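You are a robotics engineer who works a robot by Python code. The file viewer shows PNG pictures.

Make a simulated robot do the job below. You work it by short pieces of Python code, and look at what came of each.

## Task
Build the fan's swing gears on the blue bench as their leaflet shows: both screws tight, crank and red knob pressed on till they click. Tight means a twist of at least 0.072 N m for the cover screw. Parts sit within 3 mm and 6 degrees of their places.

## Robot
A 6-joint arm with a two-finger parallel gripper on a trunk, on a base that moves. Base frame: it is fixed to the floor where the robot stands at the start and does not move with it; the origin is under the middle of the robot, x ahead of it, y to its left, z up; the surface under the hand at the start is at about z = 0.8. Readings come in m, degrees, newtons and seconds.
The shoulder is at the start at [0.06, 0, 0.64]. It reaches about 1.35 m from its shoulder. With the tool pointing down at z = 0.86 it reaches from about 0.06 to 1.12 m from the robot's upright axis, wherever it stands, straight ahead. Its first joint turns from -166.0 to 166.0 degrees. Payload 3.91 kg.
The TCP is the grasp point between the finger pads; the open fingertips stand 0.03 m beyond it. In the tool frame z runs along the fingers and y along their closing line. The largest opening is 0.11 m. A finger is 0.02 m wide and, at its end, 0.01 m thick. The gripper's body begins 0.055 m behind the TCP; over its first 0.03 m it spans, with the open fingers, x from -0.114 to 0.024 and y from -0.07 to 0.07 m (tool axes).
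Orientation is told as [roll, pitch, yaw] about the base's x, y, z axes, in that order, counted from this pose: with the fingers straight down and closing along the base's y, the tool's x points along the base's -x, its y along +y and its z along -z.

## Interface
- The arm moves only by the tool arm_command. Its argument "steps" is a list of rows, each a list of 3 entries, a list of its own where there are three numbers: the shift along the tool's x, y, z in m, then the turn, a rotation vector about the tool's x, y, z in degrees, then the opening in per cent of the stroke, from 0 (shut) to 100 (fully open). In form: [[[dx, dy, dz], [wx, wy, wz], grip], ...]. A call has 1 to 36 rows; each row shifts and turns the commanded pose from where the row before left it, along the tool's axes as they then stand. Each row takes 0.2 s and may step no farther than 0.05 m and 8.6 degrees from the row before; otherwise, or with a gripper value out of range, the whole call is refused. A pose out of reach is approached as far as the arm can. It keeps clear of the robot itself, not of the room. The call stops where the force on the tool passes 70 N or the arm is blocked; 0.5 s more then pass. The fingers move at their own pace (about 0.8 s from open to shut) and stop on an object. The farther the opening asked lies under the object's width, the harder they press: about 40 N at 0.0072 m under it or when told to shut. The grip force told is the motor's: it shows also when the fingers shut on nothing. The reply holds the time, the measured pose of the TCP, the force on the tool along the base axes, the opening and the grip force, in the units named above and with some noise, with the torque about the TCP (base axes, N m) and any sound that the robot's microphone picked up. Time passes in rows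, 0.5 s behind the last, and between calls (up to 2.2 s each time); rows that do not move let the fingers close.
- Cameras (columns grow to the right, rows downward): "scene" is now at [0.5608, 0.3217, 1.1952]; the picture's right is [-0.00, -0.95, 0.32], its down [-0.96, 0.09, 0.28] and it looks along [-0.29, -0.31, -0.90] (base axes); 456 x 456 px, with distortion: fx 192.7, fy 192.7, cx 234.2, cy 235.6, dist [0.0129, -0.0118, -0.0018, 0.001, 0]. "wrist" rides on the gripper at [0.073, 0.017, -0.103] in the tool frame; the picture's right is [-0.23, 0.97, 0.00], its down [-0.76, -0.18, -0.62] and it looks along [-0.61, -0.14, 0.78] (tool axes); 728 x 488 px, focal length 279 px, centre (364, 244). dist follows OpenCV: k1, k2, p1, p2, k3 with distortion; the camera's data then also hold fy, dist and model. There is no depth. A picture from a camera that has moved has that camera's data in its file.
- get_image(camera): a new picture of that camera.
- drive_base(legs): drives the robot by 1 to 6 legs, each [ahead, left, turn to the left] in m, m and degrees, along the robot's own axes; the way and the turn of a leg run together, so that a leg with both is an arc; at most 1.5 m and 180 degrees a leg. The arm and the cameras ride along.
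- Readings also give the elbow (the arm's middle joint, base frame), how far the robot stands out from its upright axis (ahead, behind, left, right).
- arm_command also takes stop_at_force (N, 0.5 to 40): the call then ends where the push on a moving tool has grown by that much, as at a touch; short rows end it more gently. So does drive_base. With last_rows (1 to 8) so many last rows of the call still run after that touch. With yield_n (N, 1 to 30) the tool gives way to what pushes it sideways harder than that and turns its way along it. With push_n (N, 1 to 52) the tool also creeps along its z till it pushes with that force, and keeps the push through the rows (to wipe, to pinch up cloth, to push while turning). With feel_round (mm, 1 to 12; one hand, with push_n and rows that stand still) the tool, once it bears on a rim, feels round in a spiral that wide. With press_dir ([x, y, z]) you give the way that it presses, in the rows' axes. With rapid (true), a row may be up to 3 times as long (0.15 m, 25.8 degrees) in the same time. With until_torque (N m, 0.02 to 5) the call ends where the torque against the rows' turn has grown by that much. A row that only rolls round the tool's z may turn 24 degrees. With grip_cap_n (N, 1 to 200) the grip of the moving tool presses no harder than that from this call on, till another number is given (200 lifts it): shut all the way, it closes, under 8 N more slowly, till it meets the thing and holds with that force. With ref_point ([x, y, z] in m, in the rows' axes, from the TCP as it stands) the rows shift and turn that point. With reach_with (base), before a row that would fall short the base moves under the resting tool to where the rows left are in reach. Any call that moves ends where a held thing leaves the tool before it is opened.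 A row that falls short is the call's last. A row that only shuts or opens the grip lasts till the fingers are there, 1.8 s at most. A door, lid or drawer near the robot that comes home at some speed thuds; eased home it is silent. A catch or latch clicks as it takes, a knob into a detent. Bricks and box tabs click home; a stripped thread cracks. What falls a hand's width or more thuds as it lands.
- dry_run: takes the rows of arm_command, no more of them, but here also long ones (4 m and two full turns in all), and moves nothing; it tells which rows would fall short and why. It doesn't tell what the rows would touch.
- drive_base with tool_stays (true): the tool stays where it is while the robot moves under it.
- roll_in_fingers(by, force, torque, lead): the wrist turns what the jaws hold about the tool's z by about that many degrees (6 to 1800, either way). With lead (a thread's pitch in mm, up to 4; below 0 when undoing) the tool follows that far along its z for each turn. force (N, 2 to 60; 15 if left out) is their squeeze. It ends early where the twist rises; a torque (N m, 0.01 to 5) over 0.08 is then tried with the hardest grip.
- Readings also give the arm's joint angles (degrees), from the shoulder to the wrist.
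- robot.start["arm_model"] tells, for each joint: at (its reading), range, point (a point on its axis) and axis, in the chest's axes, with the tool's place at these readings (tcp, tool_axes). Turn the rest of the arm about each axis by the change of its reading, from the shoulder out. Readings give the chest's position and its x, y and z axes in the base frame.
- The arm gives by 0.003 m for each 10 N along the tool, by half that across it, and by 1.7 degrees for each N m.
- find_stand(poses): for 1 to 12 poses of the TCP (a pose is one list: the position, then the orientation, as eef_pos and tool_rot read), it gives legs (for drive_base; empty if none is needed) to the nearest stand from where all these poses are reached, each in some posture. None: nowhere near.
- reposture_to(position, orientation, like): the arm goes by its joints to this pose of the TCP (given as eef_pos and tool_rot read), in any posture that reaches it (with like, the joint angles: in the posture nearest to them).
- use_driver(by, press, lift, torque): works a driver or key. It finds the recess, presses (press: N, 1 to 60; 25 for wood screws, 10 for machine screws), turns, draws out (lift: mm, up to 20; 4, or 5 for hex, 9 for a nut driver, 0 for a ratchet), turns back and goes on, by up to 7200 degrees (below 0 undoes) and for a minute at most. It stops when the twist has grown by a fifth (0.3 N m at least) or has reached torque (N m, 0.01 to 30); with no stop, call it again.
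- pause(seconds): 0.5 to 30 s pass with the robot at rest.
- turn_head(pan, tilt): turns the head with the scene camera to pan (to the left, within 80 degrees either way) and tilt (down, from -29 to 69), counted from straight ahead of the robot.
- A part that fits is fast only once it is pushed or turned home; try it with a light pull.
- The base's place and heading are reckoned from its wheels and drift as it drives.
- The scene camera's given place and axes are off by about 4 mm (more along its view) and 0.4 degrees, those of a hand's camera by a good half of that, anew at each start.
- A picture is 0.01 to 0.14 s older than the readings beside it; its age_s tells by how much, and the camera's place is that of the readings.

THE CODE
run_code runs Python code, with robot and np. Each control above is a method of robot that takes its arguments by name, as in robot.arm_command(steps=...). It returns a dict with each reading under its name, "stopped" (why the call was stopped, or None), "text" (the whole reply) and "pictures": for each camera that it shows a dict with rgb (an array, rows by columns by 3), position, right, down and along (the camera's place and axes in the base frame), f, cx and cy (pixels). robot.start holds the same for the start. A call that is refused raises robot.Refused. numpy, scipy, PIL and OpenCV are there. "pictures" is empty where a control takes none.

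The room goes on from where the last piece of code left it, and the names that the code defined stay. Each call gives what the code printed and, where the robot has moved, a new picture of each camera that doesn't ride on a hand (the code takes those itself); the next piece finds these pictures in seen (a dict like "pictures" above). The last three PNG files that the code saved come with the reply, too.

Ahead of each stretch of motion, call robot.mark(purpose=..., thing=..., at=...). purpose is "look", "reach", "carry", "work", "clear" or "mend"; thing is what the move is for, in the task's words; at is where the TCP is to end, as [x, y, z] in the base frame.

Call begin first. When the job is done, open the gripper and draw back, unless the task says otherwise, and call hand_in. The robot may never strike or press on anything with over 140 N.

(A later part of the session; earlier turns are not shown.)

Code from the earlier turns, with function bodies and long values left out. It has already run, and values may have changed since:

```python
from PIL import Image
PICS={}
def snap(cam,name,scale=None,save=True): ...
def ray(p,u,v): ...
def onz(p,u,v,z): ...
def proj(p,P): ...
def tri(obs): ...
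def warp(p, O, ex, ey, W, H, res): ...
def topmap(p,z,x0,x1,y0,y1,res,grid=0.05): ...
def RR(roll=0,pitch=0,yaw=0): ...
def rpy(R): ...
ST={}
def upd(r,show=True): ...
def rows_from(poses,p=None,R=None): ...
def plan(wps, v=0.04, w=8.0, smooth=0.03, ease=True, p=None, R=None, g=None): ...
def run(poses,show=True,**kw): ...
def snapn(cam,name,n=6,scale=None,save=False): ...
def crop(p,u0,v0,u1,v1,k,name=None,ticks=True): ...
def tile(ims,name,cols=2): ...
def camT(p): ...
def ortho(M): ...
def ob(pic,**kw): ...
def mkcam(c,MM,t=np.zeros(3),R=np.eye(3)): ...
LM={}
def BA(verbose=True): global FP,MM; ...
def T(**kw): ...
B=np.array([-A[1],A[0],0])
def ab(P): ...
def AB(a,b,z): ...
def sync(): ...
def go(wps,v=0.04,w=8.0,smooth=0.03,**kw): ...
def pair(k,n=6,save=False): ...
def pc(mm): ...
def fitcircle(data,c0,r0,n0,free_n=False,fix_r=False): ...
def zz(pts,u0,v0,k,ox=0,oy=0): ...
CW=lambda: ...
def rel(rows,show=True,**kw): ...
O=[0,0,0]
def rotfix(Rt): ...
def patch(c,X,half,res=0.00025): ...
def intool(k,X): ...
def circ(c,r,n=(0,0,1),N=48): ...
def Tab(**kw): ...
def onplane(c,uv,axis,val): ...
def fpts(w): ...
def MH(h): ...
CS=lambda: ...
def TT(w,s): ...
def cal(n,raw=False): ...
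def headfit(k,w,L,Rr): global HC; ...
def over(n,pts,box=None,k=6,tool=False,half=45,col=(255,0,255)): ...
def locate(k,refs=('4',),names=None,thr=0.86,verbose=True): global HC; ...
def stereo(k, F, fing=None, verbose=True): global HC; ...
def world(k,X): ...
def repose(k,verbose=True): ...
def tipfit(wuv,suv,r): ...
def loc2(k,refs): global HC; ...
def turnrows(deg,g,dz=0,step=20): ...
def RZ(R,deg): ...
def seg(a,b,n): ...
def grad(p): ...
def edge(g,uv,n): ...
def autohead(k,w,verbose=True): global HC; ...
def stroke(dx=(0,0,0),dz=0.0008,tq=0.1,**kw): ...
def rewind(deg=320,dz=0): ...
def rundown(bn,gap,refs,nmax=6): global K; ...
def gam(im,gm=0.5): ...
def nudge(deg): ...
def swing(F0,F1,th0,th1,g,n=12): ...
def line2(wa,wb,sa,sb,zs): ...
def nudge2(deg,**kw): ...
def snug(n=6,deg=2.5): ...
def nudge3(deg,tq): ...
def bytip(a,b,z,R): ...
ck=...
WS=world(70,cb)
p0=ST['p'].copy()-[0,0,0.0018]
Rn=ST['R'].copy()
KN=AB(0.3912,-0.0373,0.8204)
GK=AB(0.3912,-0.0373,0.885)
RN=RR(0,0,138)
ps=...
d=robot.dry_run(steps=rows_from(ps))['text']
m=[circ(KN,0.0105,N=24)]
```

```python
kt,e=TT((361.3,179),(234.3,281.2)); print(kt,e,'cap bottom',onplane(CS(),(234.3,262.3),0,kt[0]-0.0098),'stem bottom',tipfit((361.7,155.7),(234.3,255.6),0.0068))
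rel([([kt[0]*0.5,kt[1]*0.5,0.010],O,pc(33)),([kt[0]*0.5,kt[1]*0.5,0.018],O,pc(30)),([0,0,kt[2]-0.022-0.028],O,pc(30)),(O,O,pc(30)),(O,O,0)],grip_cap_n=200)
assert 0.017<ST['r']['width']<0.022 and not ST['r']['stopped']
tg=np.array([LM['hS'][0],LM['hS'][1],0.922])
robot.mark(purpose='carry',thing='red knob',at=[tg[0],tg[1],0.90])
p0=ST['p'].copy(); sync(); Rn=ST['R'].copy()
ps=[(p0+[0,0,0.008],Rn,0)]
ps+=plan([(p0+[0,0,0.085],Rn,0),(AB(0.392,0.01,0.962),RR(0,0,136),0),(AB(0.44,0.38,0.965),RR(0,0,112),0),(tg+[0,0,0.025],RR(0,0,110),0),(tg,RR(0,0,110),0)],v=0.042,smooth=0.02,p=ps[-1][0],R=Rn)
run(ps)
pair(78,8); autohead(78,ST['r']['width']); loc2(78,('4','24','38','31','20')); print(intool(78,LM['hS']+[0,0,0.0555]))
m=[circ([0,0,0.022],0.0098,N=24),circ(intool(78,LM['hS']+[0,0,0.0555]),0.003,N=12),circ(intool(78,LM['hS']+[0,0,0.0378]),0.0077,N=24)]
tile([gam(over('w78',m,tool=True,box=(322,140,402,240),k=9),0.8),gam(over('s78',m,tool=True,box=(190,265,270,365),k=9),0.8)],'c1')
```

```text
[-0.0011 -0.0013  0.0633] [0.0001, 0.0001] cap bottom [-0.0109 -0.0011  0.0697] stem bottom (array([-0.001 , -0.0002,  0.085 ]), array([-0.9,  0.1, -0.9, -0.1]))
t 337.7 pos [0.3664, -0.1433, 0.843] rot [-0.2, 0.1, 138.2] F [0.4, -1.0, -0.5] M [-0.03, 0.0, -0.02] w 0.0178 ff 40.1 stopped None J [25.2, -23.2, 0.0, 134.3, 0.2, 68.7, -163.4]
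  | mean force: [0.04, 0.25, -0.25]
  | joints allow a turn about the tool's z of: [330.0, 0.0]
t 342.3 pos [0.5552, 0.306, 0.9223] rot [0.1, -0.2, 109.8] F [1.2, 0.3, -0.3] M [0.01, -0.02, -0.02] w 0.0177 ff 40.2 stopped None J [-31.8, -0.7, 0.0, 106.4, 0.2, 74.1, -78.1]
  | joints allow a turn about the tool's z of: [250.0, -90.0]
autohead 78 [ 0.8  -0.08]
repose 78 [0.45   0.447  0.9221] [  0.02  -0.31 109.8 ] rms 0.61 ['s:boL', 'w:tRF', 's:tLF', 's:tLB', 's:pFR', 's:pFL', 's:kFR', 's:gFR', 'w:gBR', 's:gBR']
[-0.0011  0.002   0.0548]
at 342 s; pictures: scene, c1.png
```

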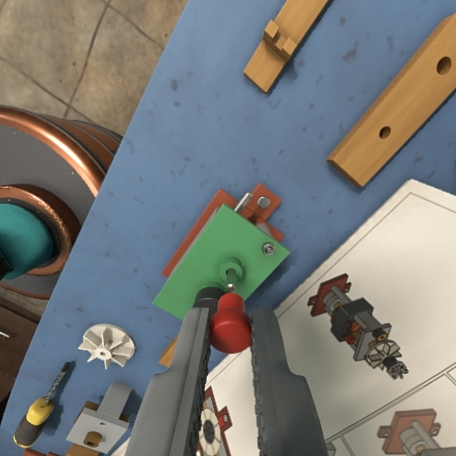

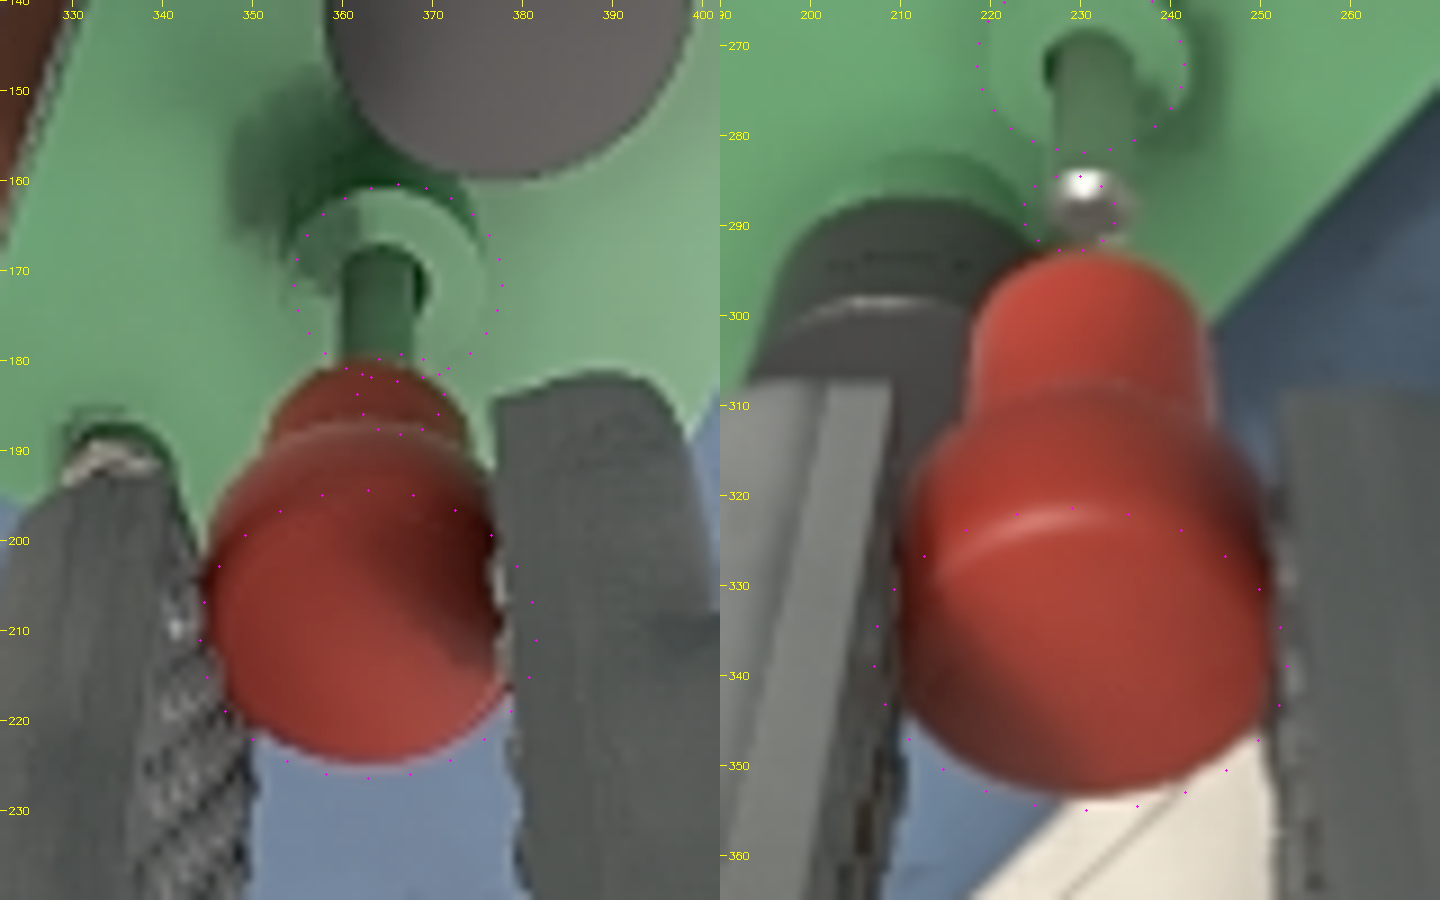

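```python
bs=stereo(78,dict(b=((364,171),(231.2,272.3))),fing=(0.0177,(209.3,307.3),(252.2,308.5)))['b']; repose(78)
kb,e=tipfit((363,179.8),(231.3,292.8),0.0068); print('knob bottom',kb,e,'top',TT((362.8,210),(230.8,338)))
yt=onplane(CS(),(231,288.3),2,bs[2]-0.0178); print('shaft base',bs,'top',yt,'axis',intool(78,LM['hS']+[0,0,0.0555]))
YT=world(78,yt); d=yt-kb; print(d)
rel([([d[0]*0.85,d[1]*0.85,(d[2]-0.002)/2],O,0),([0,0,(d[2]-0.002)/2],O,0)],stop_at_force=4)
pair(79,6); loc2(79,('78',)); print('shaft top',intool(79,YT)-kb)
```

```text
head [ 0.76 -0.07] gaps [0.0003]
repose 78 [0.4498 0.447  0.9221] [  0.02  -0.31 109.8 ] rms 0.54 ['s:boL', 'w:tRF', 's:tLF', 's:tLB', 's:pFR', 's:pFL', 's:kFR', 's:gFR', 'w:gBR', 's:gBR']
knob bottom [0.0002 0.0008 0.0443] [-1.5  0.2 -1.4 -0.2] top (array([ 0.0003, -0.0002,  0.0228]), [0.0002, 0.0002])
shaft base [-0.0005  0.0009  0.0732] top [-0.0009  0.0007  0.0554] axis [-0.001   0.0018  0.0548]
[-0.0012 -0.0002  0.0111]
t 343.2 pos [0.5545, 0.3081, 0.9132] rot [0.1, -0.1, 109.8] F [-0.1, 0.8, -1.0] M [-0.04, 0.01, 0.0] w 0.0177 ff 39.8 stopped None J [-31.8, -0.4, 0.0, 107.0, 0.1, 73.3, -78.0]
  | joints allow a turn about the tool's z of: [250.0, -90.0]
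repose 79 [0.4495 0.4481 0.9138] [  0.04  -0.15 109.77] rms 0.14 ['s:boL', 'w:tRF', 's:tLF', 's:tLB', 's:pFR', 's:pFL', 's:kFR', 's:gFR', 'w:gBR', 's:gBR']
shaft top [-0.0002  0.0002  0.0027]
at 343 s; pictures: scene
```

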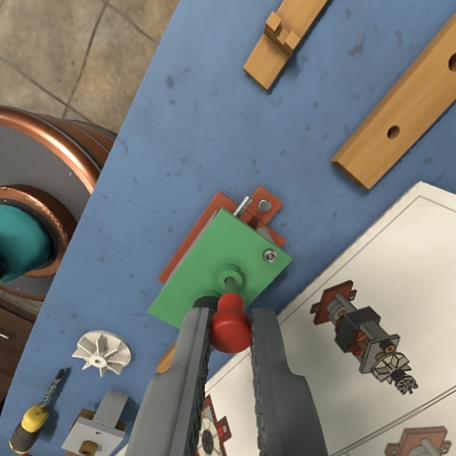

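```python
kb[1]=0
rel([([-0.0002,0.0007,0.001],O,0)]+[([0,0,0.0013],O,0)]*11,stop_at_force=5)
pair(80,6); loc2(80,('78','79')); print('shaft top',intool(80,YT)-kb)
m=[circ([0.0002,0,0.0228],0.0094,N=24)]
tile([gam(over('w80',m,tool=True,box=(322,160,402,240),k=6),0.8),gam(over('s80',m,tool=True,box=(190,275,270,360),k=6),0.8)],'c1')
```

```text
t 346.1 pos [0.5541, 0.3075, 0.9024] rot [0.2, -0.2, 109.8] F [-1.0, -1.0, -0.2] M [-0.08, 0.02, 0.02] w 0.0177 ff 39.9 stopped stopped in row 12: the force on the tool changed by as much as was asked; the commanded pose now lies on the row's line, as far along as the tool got J [-31.9, -0.2, 0.0, 108.0, 0.2, 72.2, -78.0]
  | joints allow a turn about the tool's z of: [250.0, -90.0]
  | heard: snap
  | stopped in row 12: the force on the tool changed by as much as was asked; the commanded pose now lies on the row's line, as far along as the tool got
repose 80 [0.449  0.4479 0.9019] [  0.14  -0.26 109.76] rms 0.15 ['s:boL', 'w:tRF', 's:tLF', 's:tLB', 's:pFR', 's:pFL', 's:gFR', 'w:gBR', 's:gBR']
shaft top [-0.      0.0004 -0.0092]
at 346 s; pictures: scene, c1.png
```

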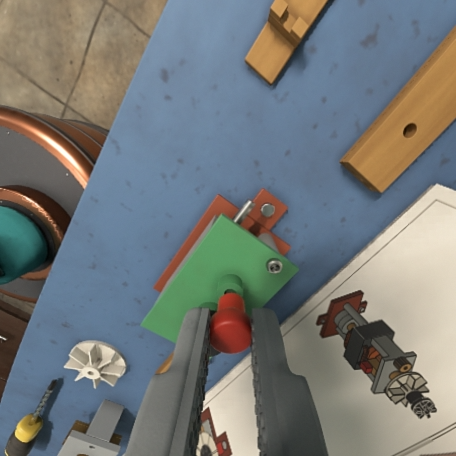

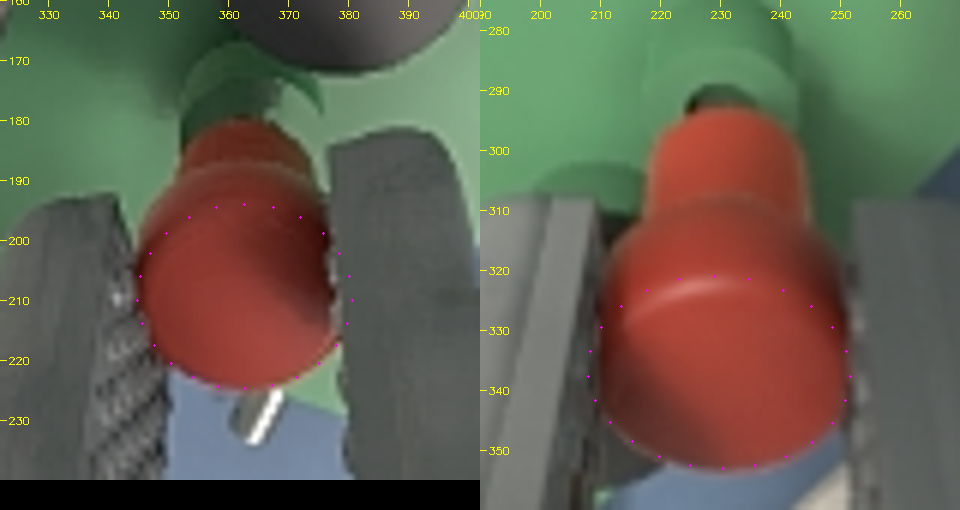

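```python
robot.mark(purpose='work',thing='red knob',at=ST['p'].tolist())
z0=ST['p'][2]
r=rel([([0,0,-0.0009],O,0)]*6+[(O,O,0)],stop_at_force=3)
held=bool(r['stopped']) or r['force'][2]<-2.5; print('held',held,'rose',ST['p'][2]-z0)
r=rel([([0,0,max(0,ST['p'][2]-z0)*0.7],O,0)]+[(O,O,0)]*4,push_n=14)
pair(81,6); loc2(81,('78','80')); print('shaft top',intool(81,YT)-kb)
m=[circ([0.0002,0,0.0228],0.0094,N=24)]
tile([gam(over('w81',m,tool=True,box=(322,160,402,240),k=6),0.8),gam(over('s81',m,tool=True,box=(190,275,270,360),k=6),0.8)],'c1')
```

```text
t 347.8 pos [0.5534, 0.3084, 0.9053] rot [0.1, -0.1, 109.8] F [-1.6, -1.0, 0.7] M [-0.01, 0.06, 0.02] w 0.0177 ff 40.0 stopped stopped in row 6: the force on the tool changed by as much as was asked; the commanded pose now lies on the row's line, as far along as the tool got J [-31.9, -0.2, 0.0, 107.8, 0.1, 72.4, -77.9]
  | joints allow a turn about the tool's z of: [250.0, -90.0]
  | stopped in row 6: the force on the tool changed by as much as was asked; the commanded pose now lies on the row's line, as far along as the tool got
held True rose 0.0029000000000000137
t 349.0 pos [0.5549, 0.3078, 0.9006] rot [0.2, -0.3, 109.8] F [-2.3, -1.2, 12.6] M [-0.06, 0.15, -0.01] w 0.0177 ff 40.2 stopped None J [-31.8, 0.0, 0.0, 108.0, 0.3, 72.1, -78.1]
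  | mean force: [-2.59, -0.61, 15.26]
  | joints allow a turn about the tool's z of: [250.0, -90.0]
repose 81 [0.4491 0.448  0.9017] [  0.17  -0.3  109.79] rms 0.07 ['s:boL', 'w:tRF', 's:tLF', 's:tLB', 's:pFR', 's:pFL', 's:gFR', 'w:gBR', 's:gBR']
shaft top [-0.      0.0006 -0.0094]
at 349 s; pictures: scene, c1.png
```

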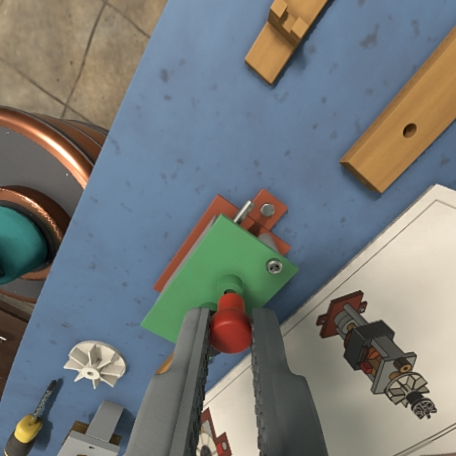

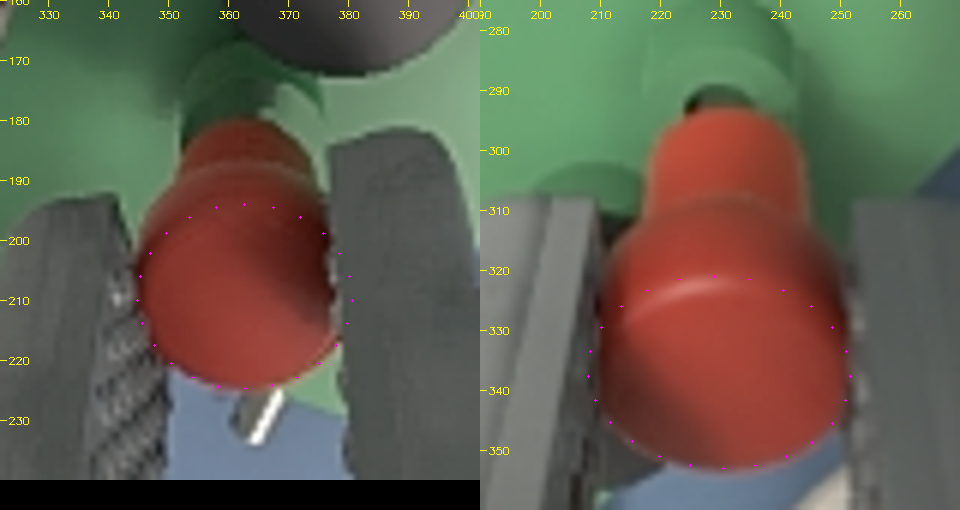

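```python
END=AB(0.40,0.43,1.0)
robot.mark(purpose='clear',thing='red knob',at=END.tolist())
rel([([0,0,-0.002],O,0),([0,0,-0.0015],O,0),(O,O,pc(30)),([0,0,-0.002],O,pc(36)),([0,0,-0.012],O,pc(50)),([0,0,-0.022],O,pc(70))])
pair(82,8); autohead(82,ST['r']['width']); loc2(82,('78','80','20'))
go([(END,RR(0,0,104),100)],v=0.03)
pair(83,8); autohead(83,ST['r']['width']); loc2(83,('82','78','20'))
m=[circ(LM['hS']+[0,0,0.0672],0.0094,N=24),circ(LM['hB']+[0,0,0.0501],0.0119,N=24),circ(LM['hB']+[0,0,0.056]-0.0078*B,0.002,N=8),circ(LM['bR']+[0,0,0.0087],0.0036,N=12),circ(LM['bL']+[0,0,0.0087],0.0036,N=12),np.array([AB(0.446+i*0.0282,0.4311+j*0.0486,0.8402) for i in(-1,1) for j in(-1,1)]),np.array([AB(0.4287+d,b,0.829) for b in (0.485,0.489,0.4933) for d in(-0.003,0.003)])]
tile([over('w82',m,half=92,k=4),over('s82',m,half=92,k=4)],'c1')
Image.fromarray(PICS['w83']['rgb']).resize((1092,732),Image.LANCZOS).save('c2.png')
```

```text
t 351.0 pos [0.5551, 0.3068, 0.9363] rot [0.1, -0.2, 109.8] F [-0.8, 0.1, 0.4] M [0.0, 0.01, -0.01] w 0.0693 ff 0.3 stopped None J [-31.8, -0.8, 0.0, 105.1, 0.2, 75.7, -78.1]
  | joints allow a turn about the tool's z of: [250.0, -90.0]
autohead 82 [ 0.78 -0.04]
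repose 82 [0.4501 0.4481 0.9356] [  0.07  -0.2  109.81] rms 0.21 ['s:boL', 'w:tRF', 's:tLF', 's:tLB', 's:pFR', 's:pFL', 's:kFR', 's:gFR', 's:gBR']
t 352.4 pos [0.5034, 0.3048, 0.9992] rot [-0.3, 0.0, 104.0] F [0.0, 0.1, 0.5] M [-0.01, 0.01, -0.01] w 0.1096 ff 0.0 stopped None J [-34.6, -6.0, 0.0, 103.7, -0.1, 81.9, -69.4]
  | joints allow a turn about the tool's z of: [240.0, -100.0]
autohead 83 [ 0.56 -0.16]
repose 83 [0.4    0.4304 1.0006] [ -0.22   0.09 103.93] rms 0.47 ['w:boR', 's:boL', 's:tLF', 'w:tLB', 's:tLB', 'w:pFR', 's:pFR', 'w:pFL', 's:pFL', 's:kFR', 's:gFR', 'w:gBR', 's:gBR']
at 352 s; pictures: scene, c1.png, c2.png
```

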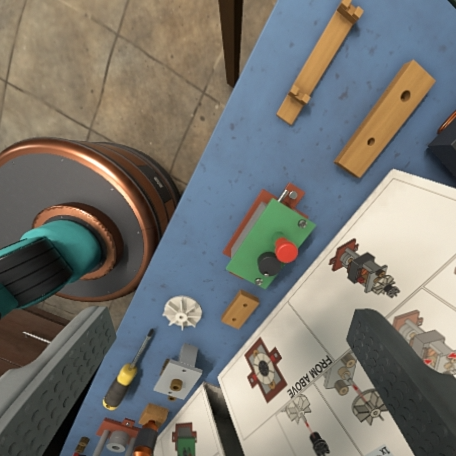

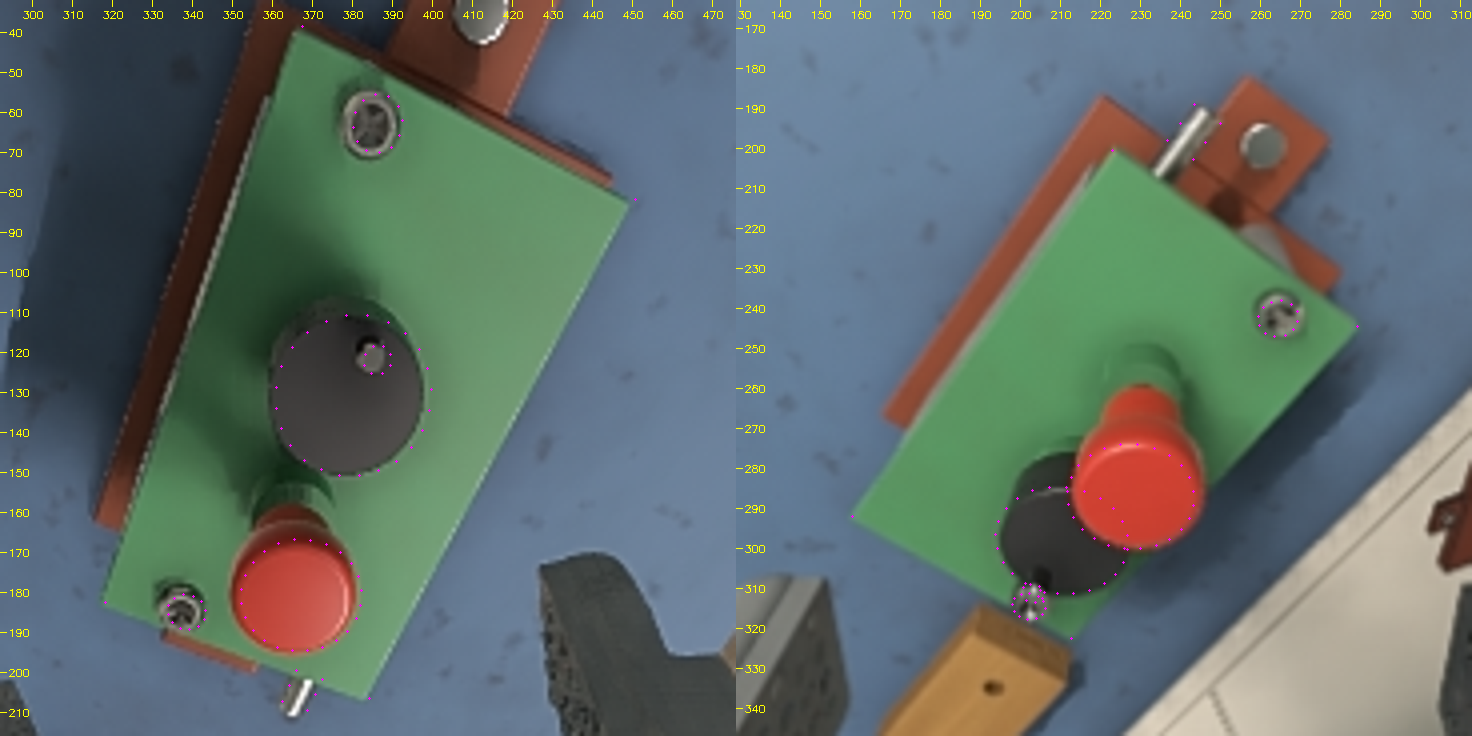

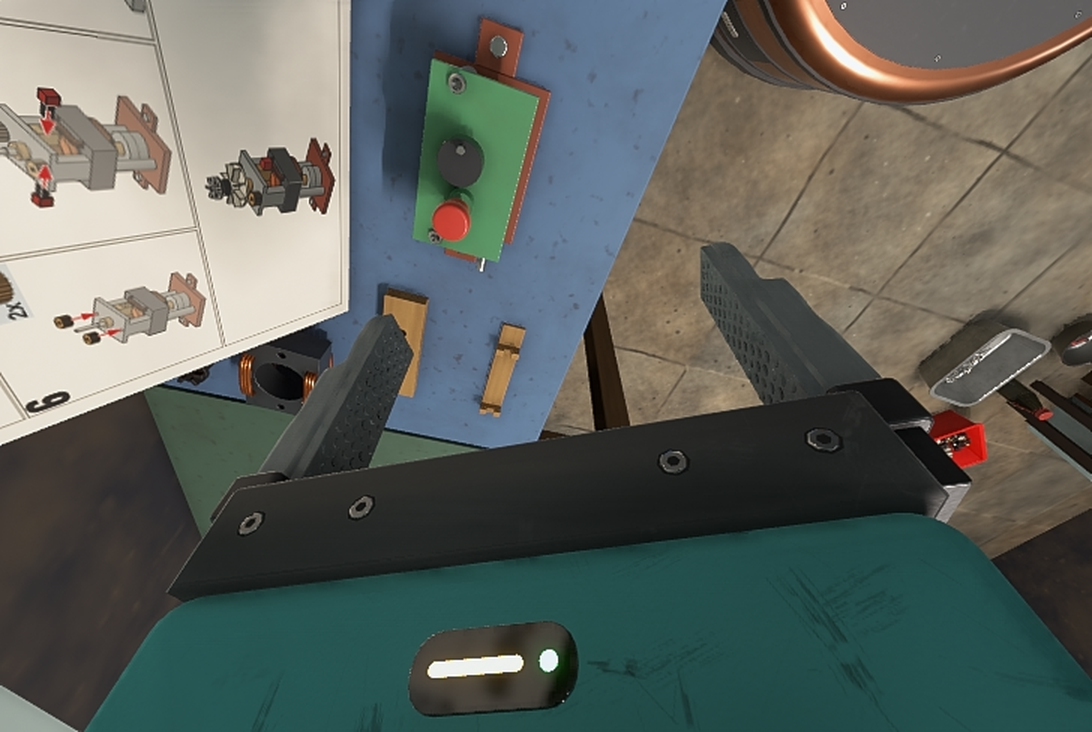

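```python
print('left screw',Tab(w82=(337,184.5),s82=(264.8,242)),'right screw',Tab(w82=(384.5,63),s70=(212.3,241.3)))
print('cover corners',Tab(w82=(317.5,182.3),s82=(284.5,244)),Tab(w82=(383.3,206.7),s82=(223.7,199.8)),Tab(w82=(449.3,83),s82=(157.8,292)),Tab(w82=(365.3,39),s82=(213,322.3)))
print('knob',Tab(w82=(365,181.5),s82=(229.3,286.8)),ab(LM['hS']),'crank',Tab(w82=(378.5,131),s82=(210.8,298.3)),ab(LM['hB']),'pin',Tab(w82=(384.5,121.3),s82=(202.5,314)))
print('driver tip',ab(onz(cal('s83'),153,329,0.806)),'impeller',ab(onz(cal('s83'),182,311,0.803)))
```

```text
left screw (array([0.4603, 0.4738, 0.8434]), [0.0005, 0.0005]) right screw (array([0.4601, 0.3895, 0.8419]), [0.0004, 0.0004])
cover corners (array([0.4747, 0.4801, 0.839 ]), [0.0002, 0.0002]) (array([0.4182, 0.4804, 0.8393]), [0.0003, 0.0003]) (array([0.4181, 0.3832, 0.8408]), [0.0005, 0.0005]) (array([0.4748, 0.3828, 0.8398]), [0.0006, 0.0006])
knob (array([0.4485, 0.4477, 0.8785]), [0.0003, 0.0003]) [0.4475 0.447  0.8118] crank (array([0.4504, 0.421 , 0.8616]), [0.0004, 0.0004]) [0.4497 0.421  0.8122] pin (array([0.4505, 0.4127, 0.8698]), [0.0007, 0.0007])
driver tip [0.3795 0.2041 0.806 ] impeller [0.405  0.2596 0.803 ]
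at 352 s; pictures: none, as the robot has not moved
```

Request:
hand_in()

```text
Handed in.
```

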